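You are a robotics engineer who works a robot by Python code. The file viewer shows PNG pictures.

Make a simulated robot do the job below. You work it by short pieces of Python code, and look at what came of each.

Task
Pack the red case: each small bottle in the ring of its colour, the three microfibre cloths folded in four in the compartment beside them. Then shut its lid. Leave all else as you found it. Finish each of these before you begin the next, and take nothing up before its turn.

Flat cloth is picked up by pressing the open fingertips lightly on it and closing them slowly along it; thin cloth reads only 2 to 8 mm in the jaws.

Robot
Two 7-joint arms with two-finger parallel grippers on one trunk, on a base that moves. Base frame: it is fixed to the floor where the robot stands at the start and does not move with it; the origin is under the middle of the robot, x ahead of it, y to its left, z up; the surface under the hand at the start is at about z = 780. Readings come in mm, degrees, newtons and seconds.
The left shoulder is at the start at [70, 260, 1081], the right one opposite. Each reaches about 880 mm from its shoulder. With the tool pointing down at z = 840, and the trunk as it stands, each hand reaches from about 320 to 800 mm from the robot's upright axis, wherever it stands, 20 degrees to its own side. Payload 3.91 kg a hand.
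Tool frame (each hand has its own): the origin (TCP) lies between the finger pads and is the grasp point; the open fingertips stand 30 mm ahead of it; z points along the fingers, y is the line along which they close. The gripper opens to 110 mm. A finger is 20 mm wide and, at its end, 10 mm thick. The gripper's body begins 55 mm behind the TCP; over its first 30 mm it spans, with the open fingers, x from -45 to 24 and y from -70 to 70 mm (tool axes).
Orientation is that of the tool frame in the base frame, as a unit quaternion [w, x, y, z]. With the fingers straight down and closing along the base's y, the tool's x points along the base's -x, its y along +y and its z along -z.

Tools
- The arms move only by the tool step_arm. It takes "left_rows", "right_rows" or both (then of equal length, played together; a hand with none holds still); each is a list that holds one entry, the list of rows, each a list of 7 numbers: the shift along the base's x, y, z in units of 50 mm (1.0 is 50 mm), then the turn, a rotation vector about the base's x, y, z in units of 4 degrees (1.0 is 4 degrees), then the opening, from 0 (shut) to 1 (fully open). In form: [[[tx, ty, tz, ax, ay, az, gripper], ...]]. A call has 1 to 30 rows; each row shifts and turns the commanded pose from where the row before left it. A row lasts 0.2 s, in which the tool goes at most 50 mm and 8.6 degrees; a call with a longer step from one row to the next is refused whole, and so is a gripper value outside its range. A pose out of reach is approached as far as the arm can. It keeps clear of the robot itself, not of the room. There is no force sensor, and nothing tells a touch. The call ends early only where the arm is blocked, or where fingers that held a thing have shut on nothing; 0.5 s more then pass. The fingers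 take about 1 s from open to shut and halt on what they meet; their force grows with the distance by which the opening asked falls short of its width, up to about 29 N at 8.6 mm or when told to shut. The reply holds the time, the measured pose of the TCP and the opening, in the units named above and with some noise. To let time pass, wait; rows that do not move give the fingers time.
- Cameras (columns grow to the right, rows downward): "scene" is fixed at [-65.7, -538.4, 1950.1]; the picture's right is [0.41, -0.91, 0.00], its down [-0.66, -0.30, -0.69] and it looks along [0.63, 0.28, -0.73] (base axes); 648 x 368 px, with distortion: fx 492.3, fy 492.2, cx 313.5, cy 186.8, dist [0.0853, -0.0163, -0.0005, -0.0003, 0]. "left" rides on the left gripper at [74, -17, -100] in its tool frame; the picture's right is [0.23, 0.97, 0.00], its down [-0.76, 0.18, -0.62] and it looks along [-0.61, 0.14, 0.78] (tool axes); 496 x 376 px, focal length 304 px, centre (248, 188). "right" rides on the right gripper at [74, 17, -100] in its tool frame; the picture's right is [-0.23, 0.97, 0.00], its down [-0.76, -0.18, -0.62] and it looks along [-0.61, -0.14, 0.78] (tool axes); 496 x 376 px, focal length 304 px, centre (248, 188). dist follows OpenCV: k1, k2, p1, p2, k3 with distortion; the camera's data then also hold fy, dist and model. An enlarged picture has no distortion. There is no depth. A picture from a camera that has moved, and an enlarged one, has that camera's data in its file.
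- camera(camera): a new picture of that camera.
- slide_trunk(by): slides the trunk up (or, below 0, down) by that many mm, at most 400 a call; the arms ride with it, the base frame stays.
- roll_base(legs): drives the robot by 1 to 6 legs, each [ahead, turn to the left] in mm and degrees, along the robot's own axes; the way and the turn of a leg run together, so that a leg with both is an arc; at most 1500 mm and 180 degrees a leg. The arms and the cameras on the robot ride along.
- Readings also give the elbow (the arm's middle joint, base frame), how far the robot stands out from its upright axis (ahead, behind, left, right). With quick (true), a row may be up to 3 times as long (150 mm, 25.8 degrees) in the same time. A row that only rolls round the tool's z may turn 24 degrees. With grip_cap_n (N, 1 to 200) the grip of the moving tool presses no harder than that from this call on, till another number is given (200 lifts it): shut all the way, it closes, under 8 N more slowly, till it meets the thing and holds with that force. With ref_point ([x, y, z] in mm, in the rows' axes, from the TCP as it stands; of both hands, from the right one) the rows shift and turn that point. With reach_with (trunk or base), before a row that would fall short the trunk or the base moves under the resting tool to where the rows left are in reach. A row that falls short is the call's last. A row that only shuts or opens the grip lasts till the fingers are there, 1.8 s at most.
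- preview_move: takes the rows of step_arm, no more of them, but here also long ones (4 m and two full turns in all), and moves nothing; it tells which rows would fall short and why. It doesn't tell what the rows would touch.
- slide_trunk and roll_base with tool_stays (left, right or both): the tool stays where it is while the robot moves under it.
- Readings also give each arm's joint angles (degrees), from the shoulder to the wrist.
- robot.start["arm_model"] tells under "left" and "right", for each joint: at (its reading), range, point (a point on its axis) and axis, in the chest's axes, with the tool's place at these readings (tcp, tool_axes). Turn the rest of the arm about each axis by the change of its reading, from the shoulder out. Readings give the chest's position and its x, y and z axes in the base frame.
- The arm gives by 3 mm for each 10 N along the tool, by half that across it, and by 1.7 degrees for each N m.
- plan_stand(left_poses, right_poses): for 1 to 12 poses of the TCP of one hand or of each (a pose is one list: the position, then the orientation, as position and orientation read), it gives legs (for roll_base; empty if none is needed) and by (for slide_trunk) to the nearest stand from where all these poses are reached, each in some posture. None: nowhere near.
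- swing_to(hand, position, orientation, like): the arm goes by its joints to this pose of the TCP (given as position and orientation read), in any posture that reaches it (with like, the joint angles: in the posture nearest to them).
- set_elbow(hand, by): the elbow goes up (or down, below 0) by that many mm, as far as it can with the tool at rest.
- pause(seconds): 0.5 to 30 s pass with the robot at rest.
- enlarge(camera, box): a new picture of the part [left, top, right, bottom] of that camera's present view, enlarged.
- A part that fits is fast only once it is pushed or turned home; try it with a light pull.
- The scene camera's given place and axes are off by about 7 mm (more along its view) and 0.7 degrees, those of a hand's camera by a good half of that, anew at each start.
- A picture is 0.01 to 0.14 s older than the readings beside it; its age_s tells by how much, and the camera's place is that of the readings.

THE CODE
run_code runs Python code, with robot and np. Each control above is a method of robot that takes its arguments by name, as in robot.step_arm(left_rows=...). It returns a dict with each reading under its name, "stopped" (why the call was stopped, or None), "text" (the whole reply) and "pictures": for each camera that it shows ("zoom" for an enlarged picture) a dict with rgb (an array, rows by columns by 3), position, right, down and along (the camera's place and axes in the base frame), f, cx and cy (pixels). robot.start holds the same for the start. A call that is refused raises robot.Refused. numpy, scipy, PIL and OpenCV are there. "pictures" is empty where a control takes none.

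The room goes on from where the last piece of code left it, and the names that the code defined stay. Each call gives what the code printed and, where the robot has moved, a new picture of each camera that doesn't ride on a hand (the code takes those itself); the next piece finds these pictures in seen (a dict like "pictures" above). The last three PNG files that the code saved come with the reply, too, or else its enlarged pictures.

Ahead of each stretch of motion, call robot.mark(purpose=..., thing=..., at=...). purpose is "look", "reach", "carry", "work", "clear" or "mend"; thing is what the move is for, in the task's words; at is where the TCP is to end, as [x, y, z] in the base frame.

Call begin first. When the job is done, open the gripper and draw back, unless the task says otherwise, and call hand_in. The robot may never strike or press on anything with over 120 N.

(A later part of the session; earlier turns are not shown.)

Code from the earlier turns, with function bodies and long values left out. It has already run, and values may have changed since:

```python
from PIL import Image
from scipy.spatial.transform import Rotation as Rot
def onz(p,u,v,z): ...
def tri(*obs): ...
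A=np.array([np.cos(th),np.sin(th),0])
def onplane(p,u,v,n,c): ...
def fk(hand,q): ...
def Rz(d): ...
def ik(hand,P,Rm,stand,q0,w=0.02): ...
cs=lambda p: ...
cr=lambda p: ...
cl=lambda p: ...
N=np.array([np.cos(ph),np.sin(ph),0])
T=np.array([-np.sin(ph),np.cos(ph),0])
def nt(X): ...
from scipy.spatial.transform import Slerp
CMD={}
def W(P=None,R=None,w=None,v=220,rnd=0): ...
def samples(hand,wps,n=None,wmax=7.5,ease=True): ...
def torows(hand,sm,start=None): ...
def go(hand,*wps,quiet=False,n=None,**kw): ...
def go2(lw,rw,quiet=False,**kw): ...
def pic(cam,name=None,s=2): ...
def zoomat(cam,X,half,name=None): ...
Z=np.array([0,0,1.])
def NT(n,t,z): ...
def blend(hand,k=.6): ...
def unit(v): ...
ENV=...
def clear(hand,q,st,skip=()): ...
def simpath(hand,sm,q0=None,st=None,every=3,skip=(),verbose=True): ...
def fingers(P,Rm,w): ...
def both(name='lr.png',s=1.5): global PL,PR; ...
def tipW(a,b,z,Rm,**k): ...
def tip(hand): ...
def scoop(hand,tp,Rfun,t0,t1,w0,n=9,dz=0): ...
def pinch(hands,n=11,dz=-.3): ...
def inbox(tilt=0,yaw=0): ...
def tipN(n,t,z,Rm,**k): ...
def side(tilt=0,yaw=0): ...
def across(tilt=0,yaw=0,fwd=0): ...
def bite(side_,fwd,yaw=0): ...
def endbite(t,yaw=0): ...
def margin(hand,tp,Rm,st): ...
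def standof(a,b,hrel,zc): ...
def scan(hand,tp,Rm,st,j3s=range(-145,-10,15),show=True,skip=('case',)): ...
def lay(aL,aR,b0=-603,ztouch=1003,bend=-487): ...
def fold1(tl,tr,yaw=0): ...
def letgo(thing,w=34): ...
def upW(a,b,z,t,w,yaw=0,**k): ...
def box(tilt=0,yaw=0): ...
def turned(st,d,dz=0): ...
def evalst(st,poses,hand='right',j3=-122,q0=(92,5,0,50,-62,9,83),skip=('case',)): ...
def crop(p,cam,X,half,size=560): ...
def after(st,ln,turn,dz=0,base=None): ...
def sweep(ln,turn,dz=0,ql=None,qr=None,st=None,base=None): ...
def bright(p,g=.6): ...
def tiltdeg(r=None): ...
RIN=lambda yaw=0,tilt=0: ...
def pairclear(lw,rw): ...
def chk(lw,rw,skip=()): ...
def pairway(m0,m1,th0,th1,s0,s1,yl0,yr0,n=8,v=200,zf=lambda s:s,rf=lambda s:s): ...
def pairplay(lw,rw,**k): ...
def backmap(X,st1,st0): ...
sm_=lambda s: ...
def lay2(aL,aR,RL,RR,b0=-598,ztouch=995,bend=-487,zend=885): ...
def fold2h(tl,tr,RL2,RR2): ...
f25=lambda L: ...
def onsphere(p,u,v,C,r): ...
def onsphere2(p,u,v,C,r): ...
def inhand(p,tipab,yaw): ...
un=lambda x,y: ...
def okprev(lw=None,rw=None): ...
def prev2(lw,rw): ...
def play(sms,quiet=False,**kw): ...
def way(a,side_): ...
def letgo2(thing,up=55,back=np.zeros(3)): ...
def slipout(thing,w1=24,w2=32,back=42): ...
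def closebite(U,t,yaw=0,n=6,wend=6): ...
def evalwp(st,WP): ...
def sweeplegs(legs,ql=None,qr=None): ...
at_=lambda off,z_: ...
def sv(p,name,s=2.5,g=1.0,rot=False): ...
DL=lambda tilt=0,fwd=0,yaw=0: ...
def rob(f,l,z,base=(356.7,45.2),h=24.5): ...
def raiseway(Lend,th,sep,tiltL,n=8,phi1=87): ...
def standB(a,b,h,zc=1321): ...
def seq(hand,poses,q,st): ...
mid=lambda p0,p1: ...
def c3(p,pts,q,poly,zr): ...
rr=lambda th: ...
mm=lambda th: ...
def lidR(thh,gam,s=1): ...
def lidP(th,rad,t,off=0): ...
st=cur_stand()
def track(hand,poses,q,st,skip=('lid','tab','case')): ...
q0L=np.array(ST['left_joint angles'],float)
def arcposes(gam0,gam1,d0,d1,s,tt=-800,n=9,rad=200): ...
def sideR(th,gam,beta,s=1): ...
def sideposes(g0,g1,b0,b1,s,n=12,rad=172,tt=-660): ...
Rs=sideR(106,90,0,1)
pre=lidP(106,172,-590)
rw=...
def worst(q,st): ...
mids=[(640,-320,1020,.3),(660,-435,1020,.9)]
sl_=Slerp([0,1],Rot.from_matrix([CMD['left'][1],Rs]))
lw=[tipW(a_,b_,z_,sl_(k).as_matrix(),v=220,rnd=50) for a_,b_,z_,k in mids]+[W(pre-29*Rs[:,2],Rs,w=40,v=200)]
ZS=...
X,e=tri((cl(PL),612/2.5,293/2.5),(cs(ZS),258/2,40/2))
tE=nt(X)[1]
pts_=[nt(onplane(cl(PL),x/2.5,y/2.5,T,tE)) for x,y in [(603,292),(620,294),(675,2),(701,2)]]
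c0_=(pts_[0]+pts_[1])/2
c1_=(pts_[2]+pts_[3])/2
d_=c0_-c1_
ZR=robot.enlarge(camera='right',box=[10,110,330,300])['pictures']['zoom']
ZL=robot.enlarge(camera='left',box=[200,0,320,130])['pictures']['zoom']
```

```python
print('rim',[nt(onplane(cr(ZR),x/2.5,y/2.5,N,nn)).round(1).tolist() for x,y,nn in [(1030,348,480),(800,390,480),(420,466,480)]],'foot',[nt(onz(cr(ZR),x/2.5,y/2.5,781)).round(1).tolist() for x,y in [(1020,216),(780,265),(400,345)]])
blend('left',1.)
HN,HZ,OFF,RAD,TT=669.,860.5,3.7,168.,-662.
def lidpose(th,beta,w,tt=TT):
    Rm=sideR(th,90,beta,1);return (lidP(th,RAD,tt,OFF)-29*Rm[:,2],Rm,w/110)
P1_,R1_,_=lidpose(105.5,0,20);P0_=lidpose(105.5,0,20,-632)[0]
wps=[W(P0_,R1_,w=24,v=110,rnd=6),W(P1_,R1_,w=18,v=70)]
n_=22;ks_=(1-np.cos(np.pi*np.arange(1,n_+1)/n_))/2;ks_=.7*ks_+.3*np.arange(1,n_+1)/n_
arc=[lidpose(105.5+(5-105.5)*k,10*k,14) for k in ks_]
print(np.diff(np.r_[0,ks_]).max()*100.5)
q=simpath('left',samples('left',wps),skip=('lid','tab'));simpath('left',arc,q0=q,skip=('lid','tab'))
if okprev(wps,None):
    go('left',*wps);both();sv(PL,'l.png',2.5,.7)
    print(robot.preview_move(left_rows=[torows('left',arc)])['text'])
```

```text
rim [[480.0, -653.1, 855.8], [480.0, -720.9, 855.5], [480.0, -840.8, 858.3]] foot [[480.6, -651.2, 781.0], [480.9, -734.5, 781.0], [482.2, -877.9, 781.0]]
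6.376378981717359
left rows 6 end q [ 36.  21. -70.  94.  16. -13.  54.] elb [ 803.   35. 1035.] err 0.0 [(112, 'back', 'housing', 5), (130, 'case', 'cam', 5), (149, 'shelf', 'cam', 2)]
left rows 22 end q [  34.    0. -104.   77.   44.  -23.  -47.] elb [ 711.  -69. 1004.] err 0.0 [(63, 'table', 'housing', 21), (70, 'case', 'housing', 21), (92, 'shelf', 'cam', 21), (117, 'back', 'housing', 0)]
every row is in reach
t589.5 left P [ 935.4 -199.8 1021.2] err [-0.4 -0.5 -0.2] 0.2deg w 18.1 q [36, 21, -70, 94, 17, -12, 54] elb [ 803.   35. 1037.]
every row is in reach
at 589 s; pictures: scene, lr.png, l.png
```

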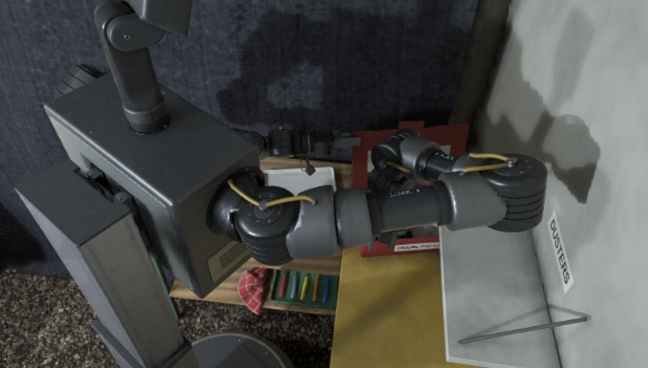

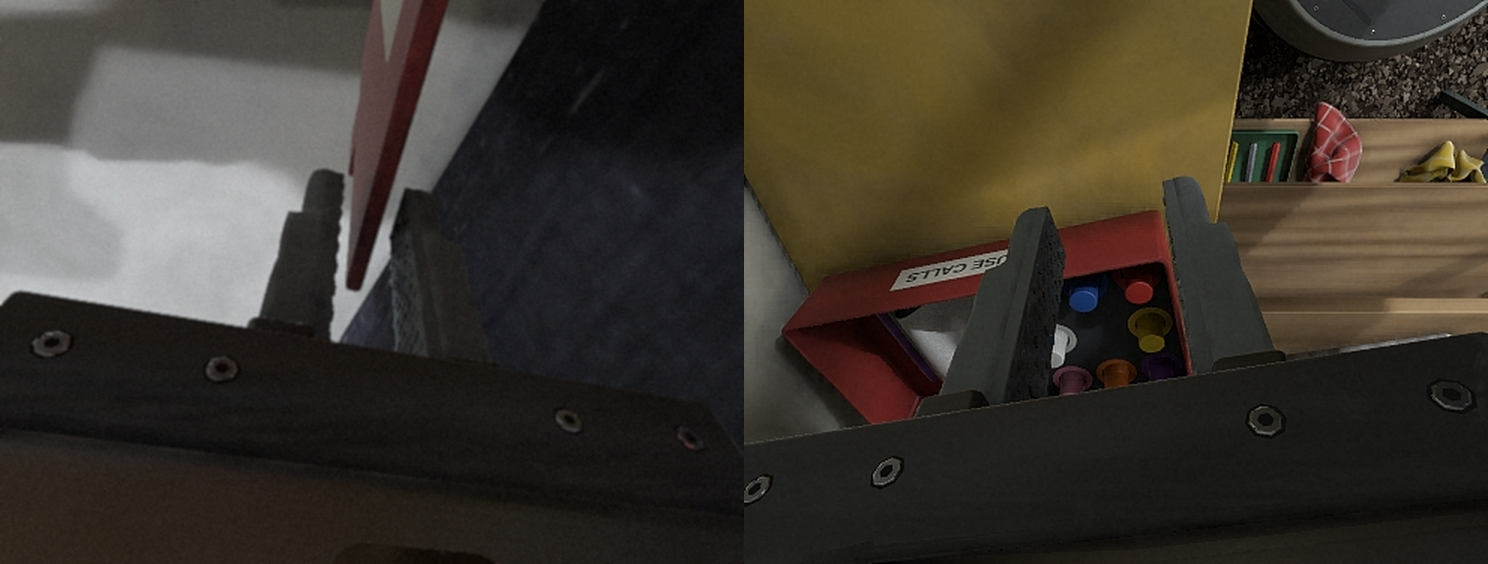

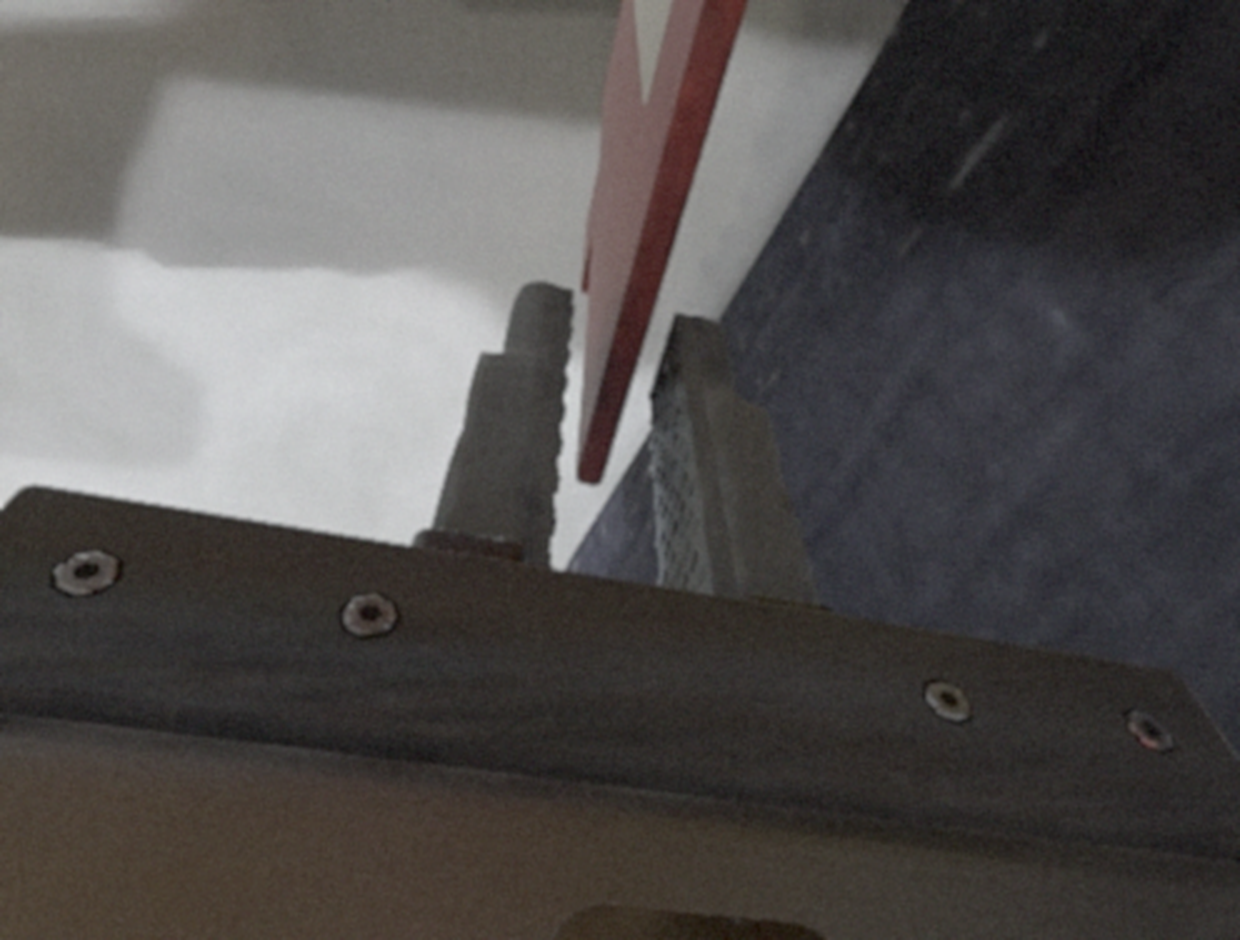

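```python
robot.mark(purpose='work',thing='lid of the red case',at=np.round(arc[-1][0]).tolist())
play({'left':arc});both();sv(PL,'l.png',2.5,.7)
ZR=zoomat('right',NT(490,-660,868),50);sv(ZR,'r.png',2.5,.6)
```

```text
t594.3 left P [ 748.3 -306.3  883.5] err [-0.4 -1.1 -0.3] 0.1deg w 14.4 q [34, 0, -105, 77, 45, -24, -46] elb [ 711.  -71. 1005.]
at 594 s; pictures: scene, lr.png, l.png, r.png
```

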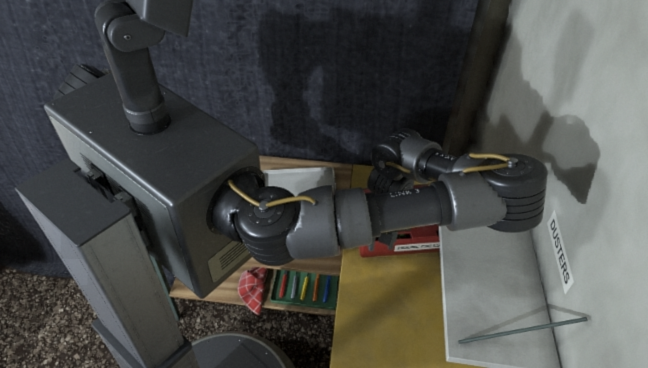

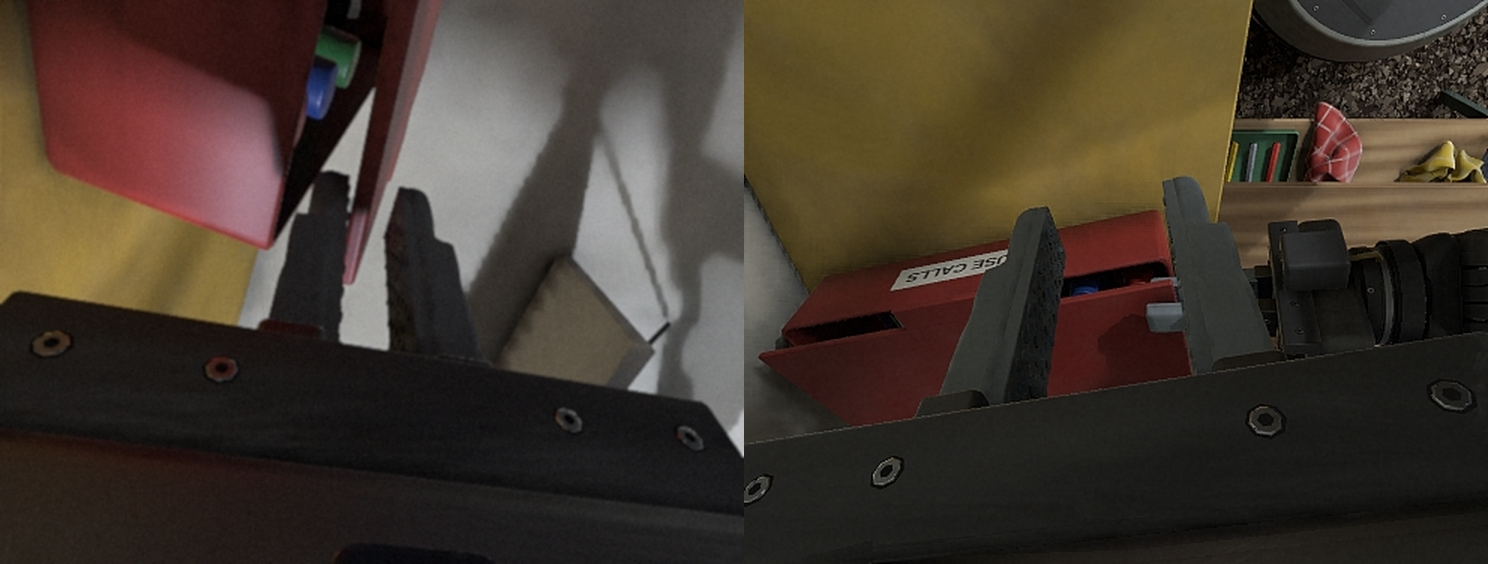

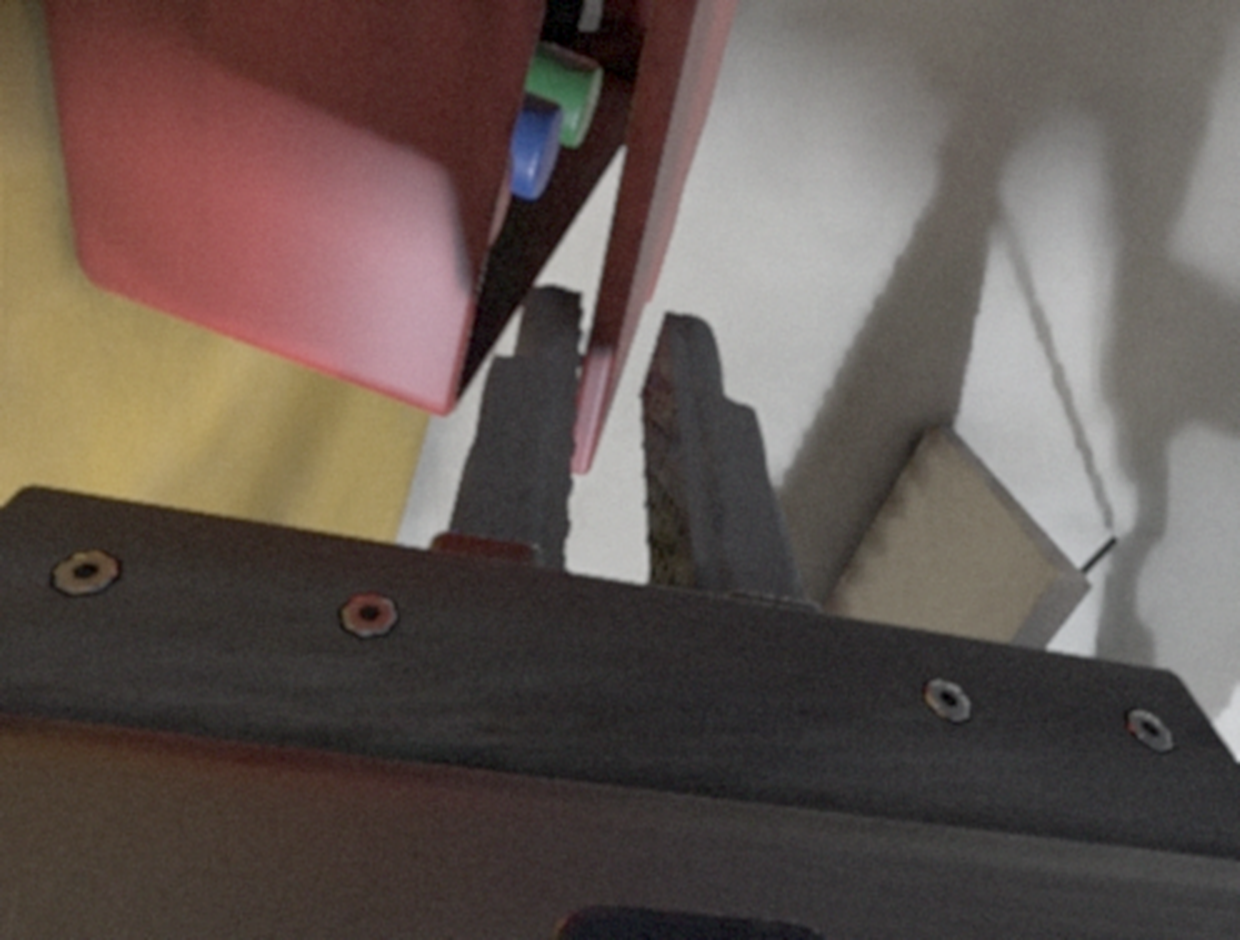

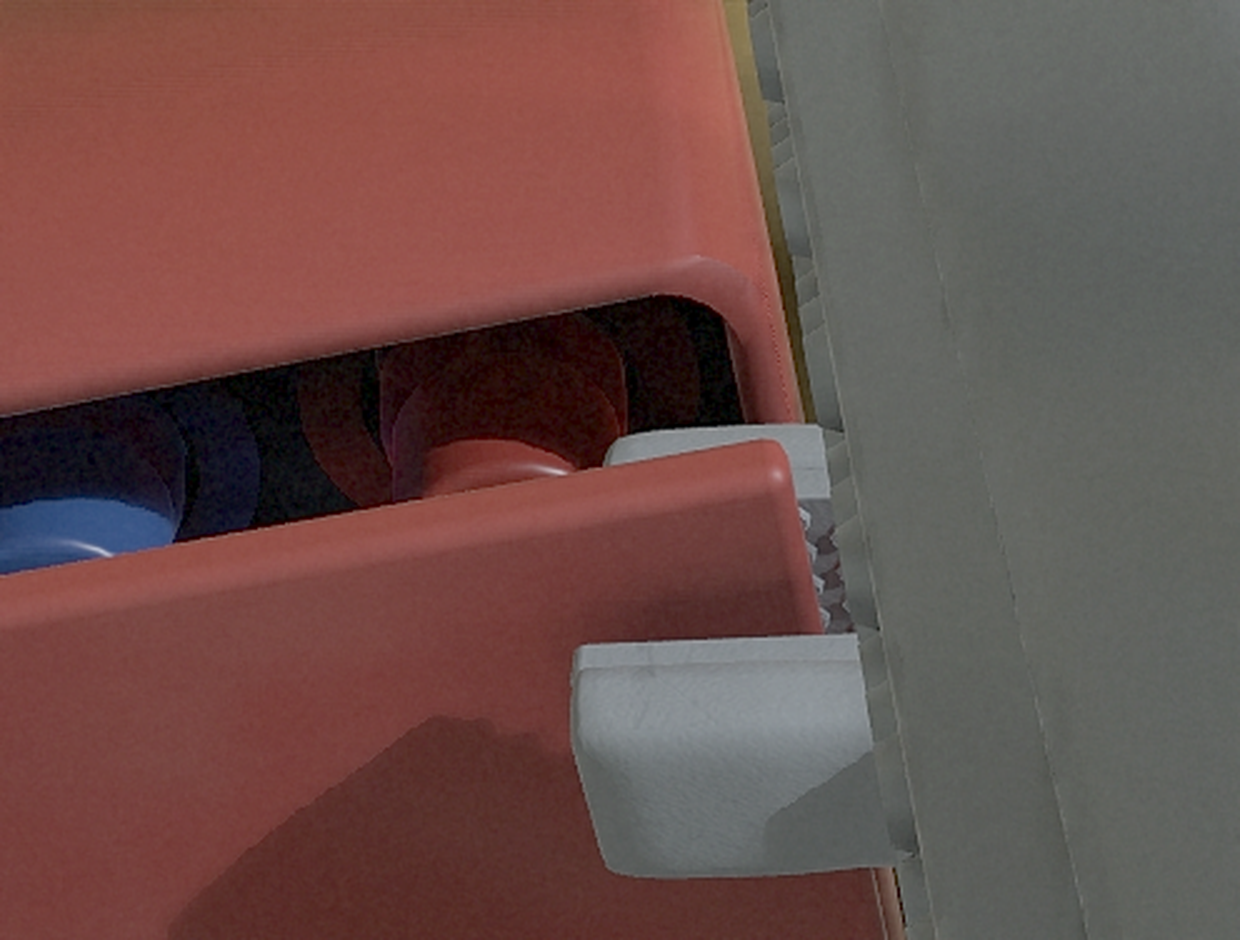

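```python
for tt in (-647,-650): print('rim',[nt(onplane(cl(PL),x/2.5,y/2.5,T,tt)).round(1).tolist() for x,y in [(457,395),(474,315),(497,220),(528,70),(545,5)]])
print('lid underside',[nt(onplane(cl(PL),x/2.5,y/2.5,T,-645)).round(1).tolist() for x,y in [(572,465),(590,400),(645,230),(690,5)]])
Pc,Rc,g=CMD['left'];tp=Pc+29*Rc[:,2]
print('finger outer face',[nt(tp-Rc[:,2]*d-Rc[:,1]*17.2+Rc[:,0]*x).round(1).tolist() for d in (0,12,18) for x in (10,-10)])
```

```text
rim [[487.8, -647.0, 855.2], [505.2, -647.0, 854.9], [523.1, -647.0, 855.0], [545.7, -647.0, 854.4], [554.2, -647.0, 854.7]]
rim [[485.6, -650.0, 854.5], [503.5, -650.0, 854.2], [521.8, -650.0, 854.4], [545.0, -650.0, 853.8], [553.8, -650.0, 854.0]]
lid underside [[483.3, -645.0, 880.0], [498.6, -645.0, 878.9], [531.2, -645.0, 877.8], [561.0, -645.0, 873.4]]
finger outer face [[510.4, -659.0, 861.1], [490.5, -659.0, 862.8], [510.6, -647.2, 863.2], [490.7, -647.2, 864.9], [510.7, -641.3, 864.2], [490.8, -641.3, 865.9]]
at 594 s; pictures: none, as the robot has not moved
```

```python
Pc,Rc,g=CMD['left'];Pd=Pc-Z*5.5
wps=[W(Pd,Rc,v=15),W(Pd-Rc[:,2]*24,Rc,v=35),W(Pd-Rc[:,2]*75+Z*10,Rc,w=50,v=120)]
if okprev(wps,None):
    robot.mark(purpose='clear',thing='lid of the red case',at=np.round(wps[-1]['P']).tolist())
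    go('left',*wps);both();sv(PL,'l.png',2.5,.7)
    ZR=robot.enlarge(camera='right',box=[10,110,330,300])['pictures']['zoom'];sv(ZR,'r.png',2.5,.6)
```

```text
every row is in reach
t596.5 left P [ 713.4 -240.6  901.5] err [ 0.  -0.3  0.2] 0.3deg w 50.1 q [31, 8, -108, 94, 53, -27, -58] elb [728. -15. 994.]
at 597 s; pictures: scene, lr.png, l.png, r.png
```

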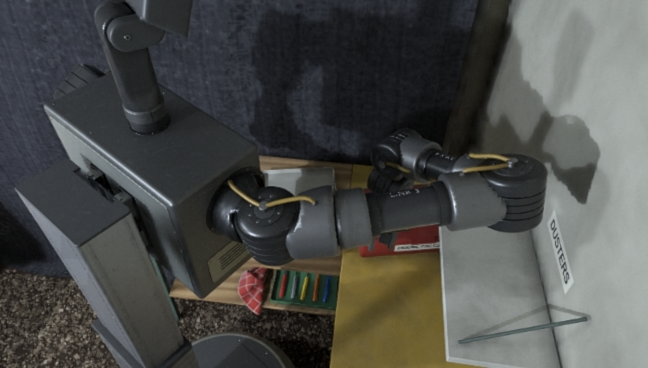

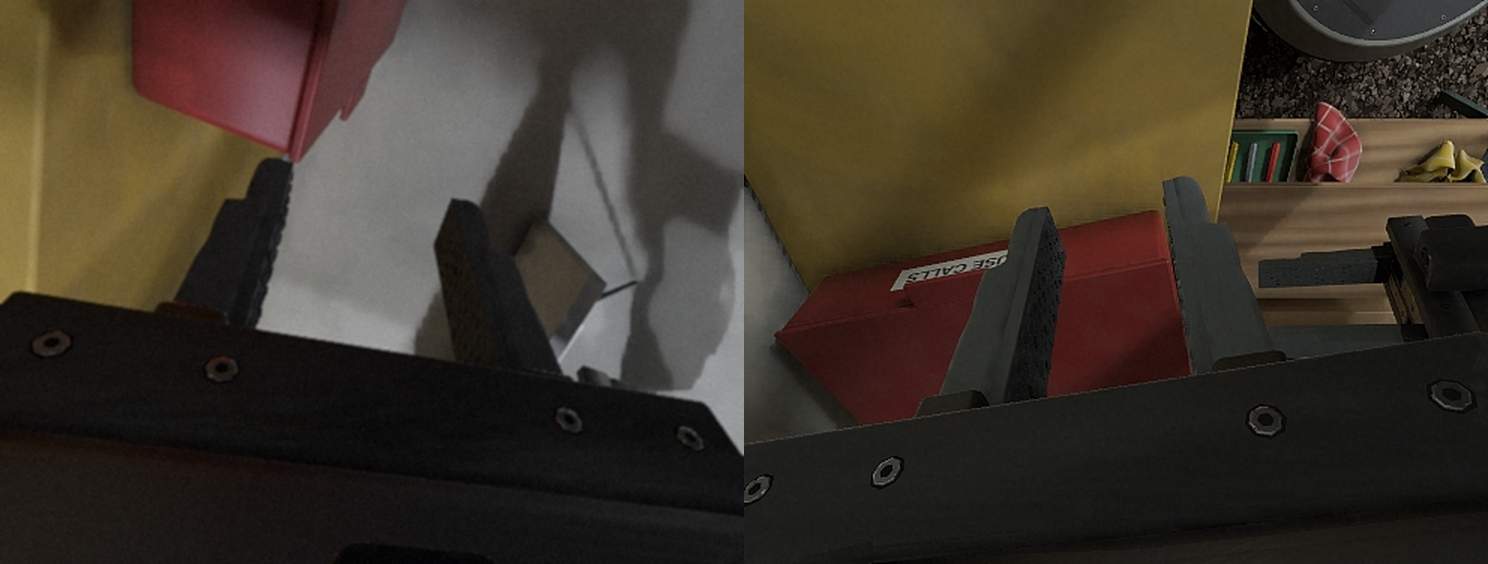

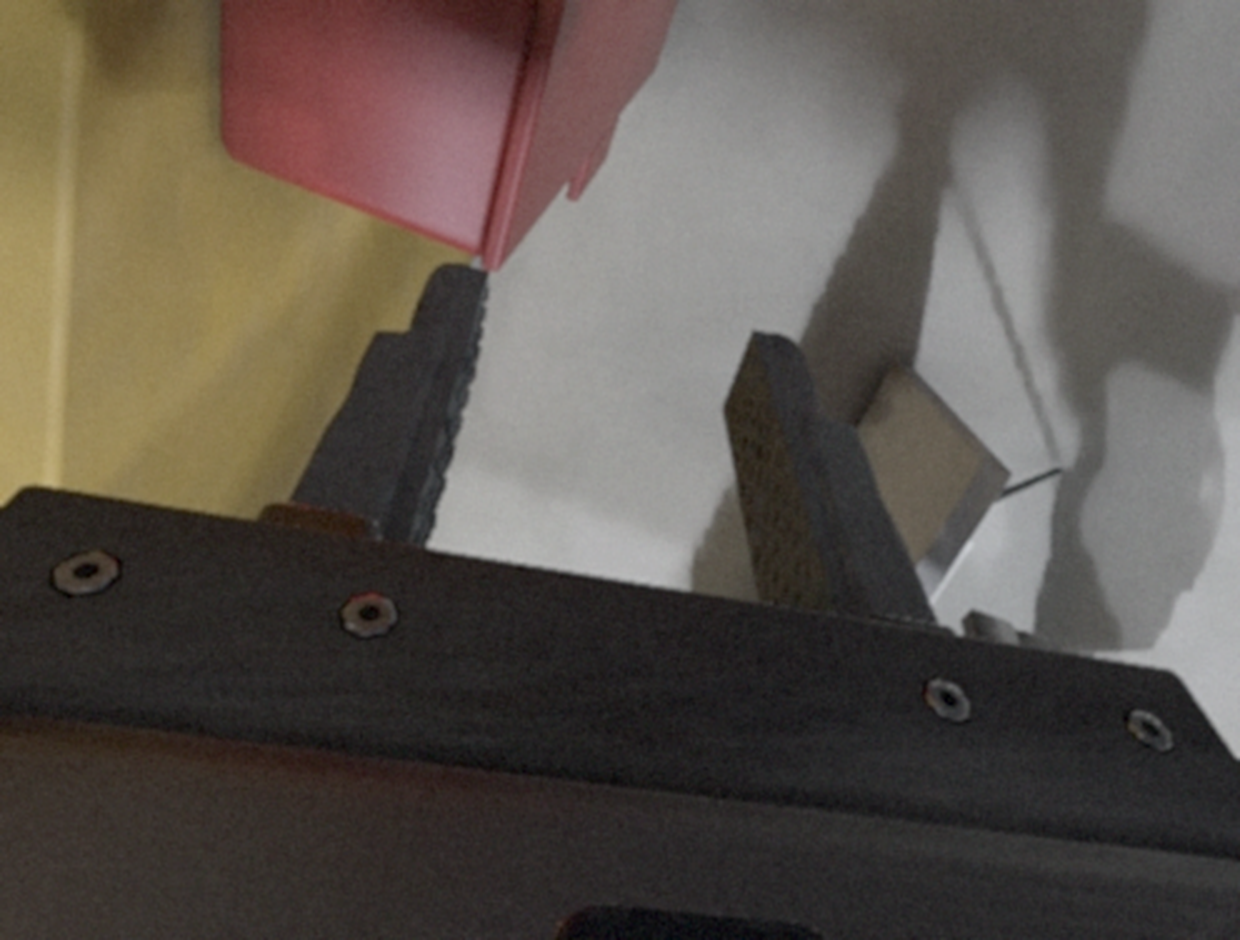

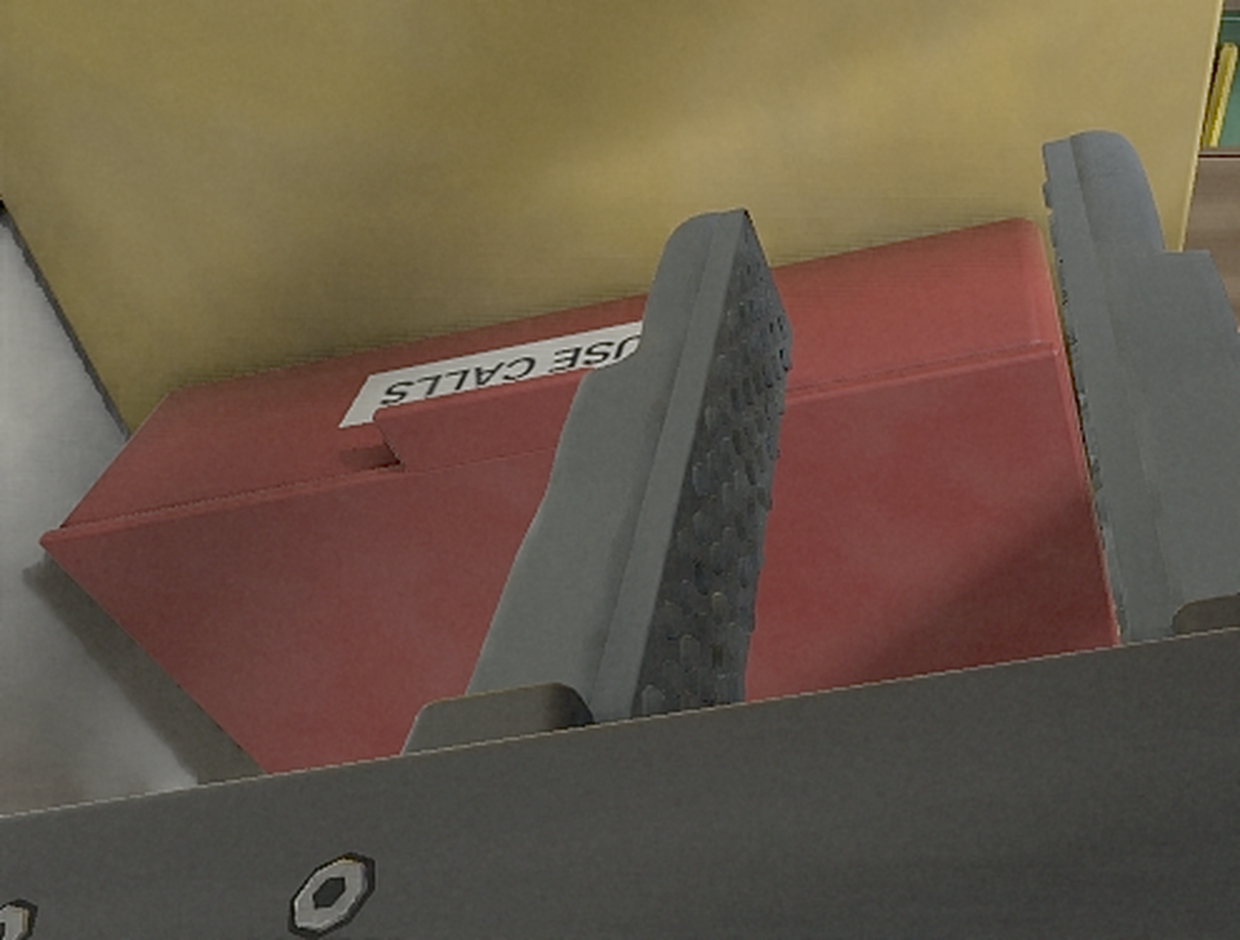

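```python
ZL=robot.enlarge(camera='left',box=[150,0,270,120])['pictures']['zoom'];sv(ZL,'l.png',2,.7)
Pc,Rc,g=CMD['left'];lw=[W(Pc-Rc[:,2]*70+Z*45,Rc,w=70,v=160)];rw=[W(CMD['right'][0],CMD['right'][1],w=70)]
chk(lw,rw,skip=('lid','tab'))
if okprev(lw,rw):
    robot.mark(purpose='clear',thing='red case',at=np.round(lw[-1]['P']).tolist())
    go2(lw,rw)
both()
s0=robot.start['pictures']['scene']['rgb'];s1=pic('scene')['rgb']
Image.fromarray(np.vstack([s0,s1])).resize((1166,1325),Image.LANCZOS).save('s.png')
```

```text
left rows 4 end q [  28.   15. -109.  115.   63.  -30.  -76.] elb [735.  34. 989.] err 0.0 [(124, 'shelf', 'cam', 0), (134, 'table', 'housing', 0), (157, 'case', 'housing', 0), (204, 'back', 'elbow', 2)]
right rows 1 end q [ 102.   48. -116.  138.  -73.   -7.  131.] elb [ 351. -734. 1368.] err 0.0 [(57, 'wallshelf', 'housing', 0), (75, 'rod1', 'housing', 0), (76, 'wall', 'elbow', 0)]
pair (167, 'housing', 'housing', 0)
every row is in reach
t597.8 left P [ 679.8 -180.8  958.2] err [-0.7 -1.1 -0.2] 0.3deg w 70.2 q [28, 15, -110, 115, 63, -30, -76] elb [736.  31. 991.]
t597.8 right P [ 631.6 -398.2 1029.3] err [-0.5 -0.2  0.3] 0.2deg w 69.5 q [102, 48, -116, 138, -73, -7, 131] elb [ 351. -734. 1368.]
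at 598 s; pictures: scene, l.png, lr.png, s.png
```

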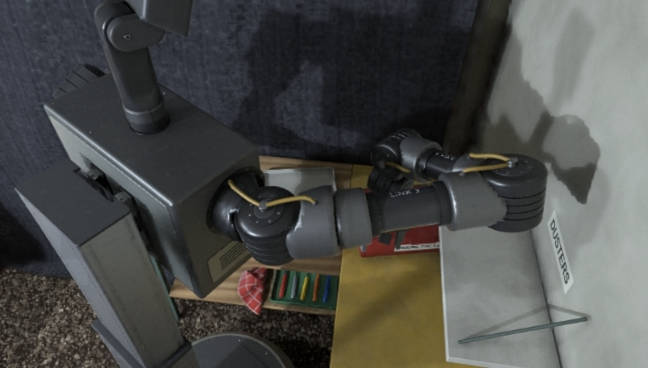

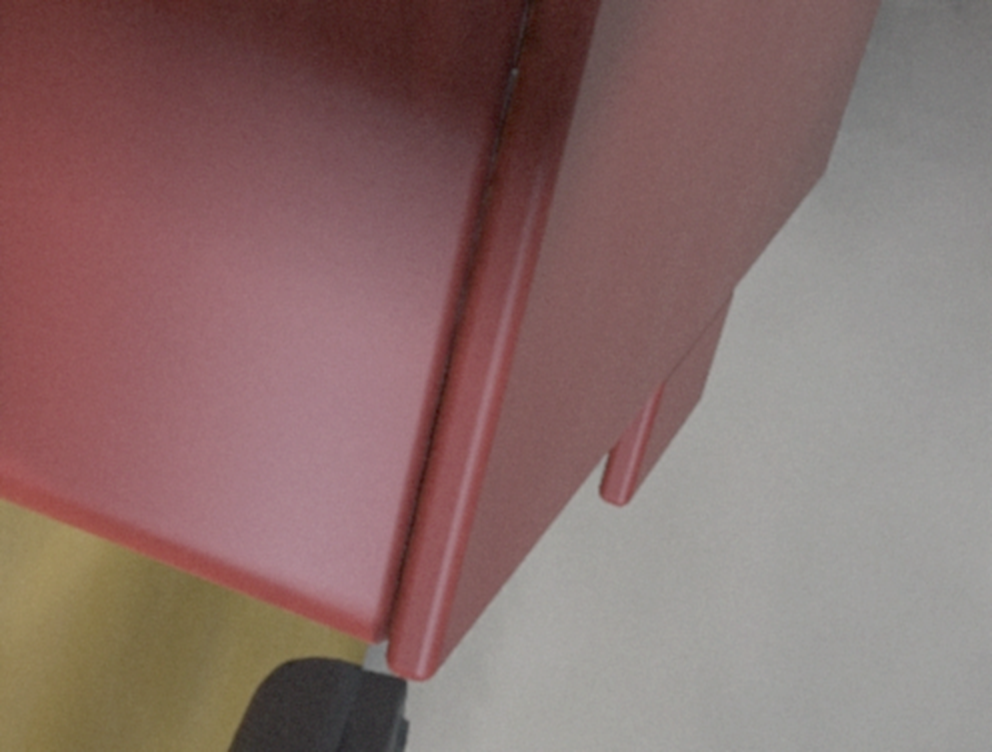

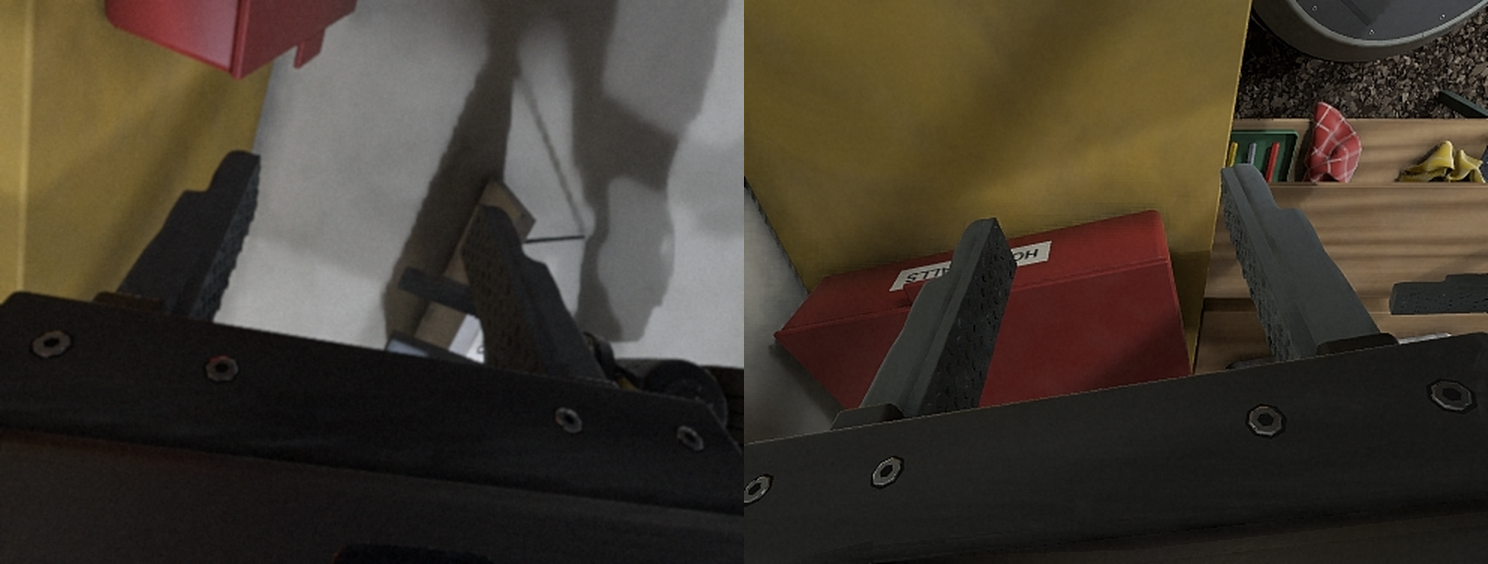

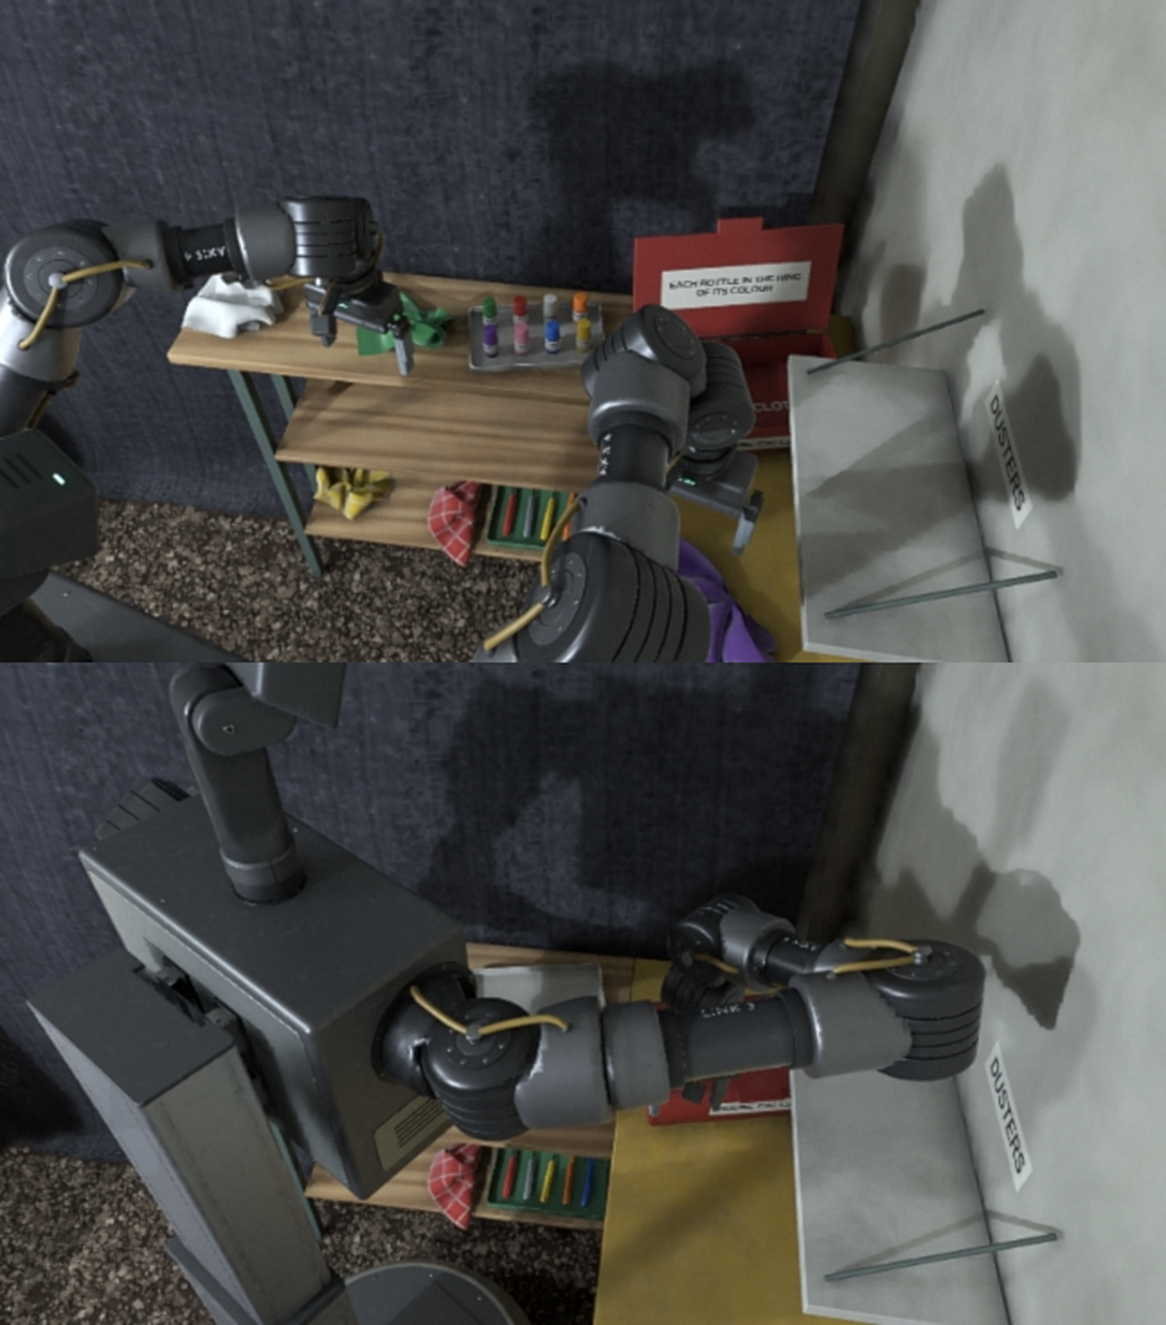

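Request:
hand_in()

```text
Handed in.
```

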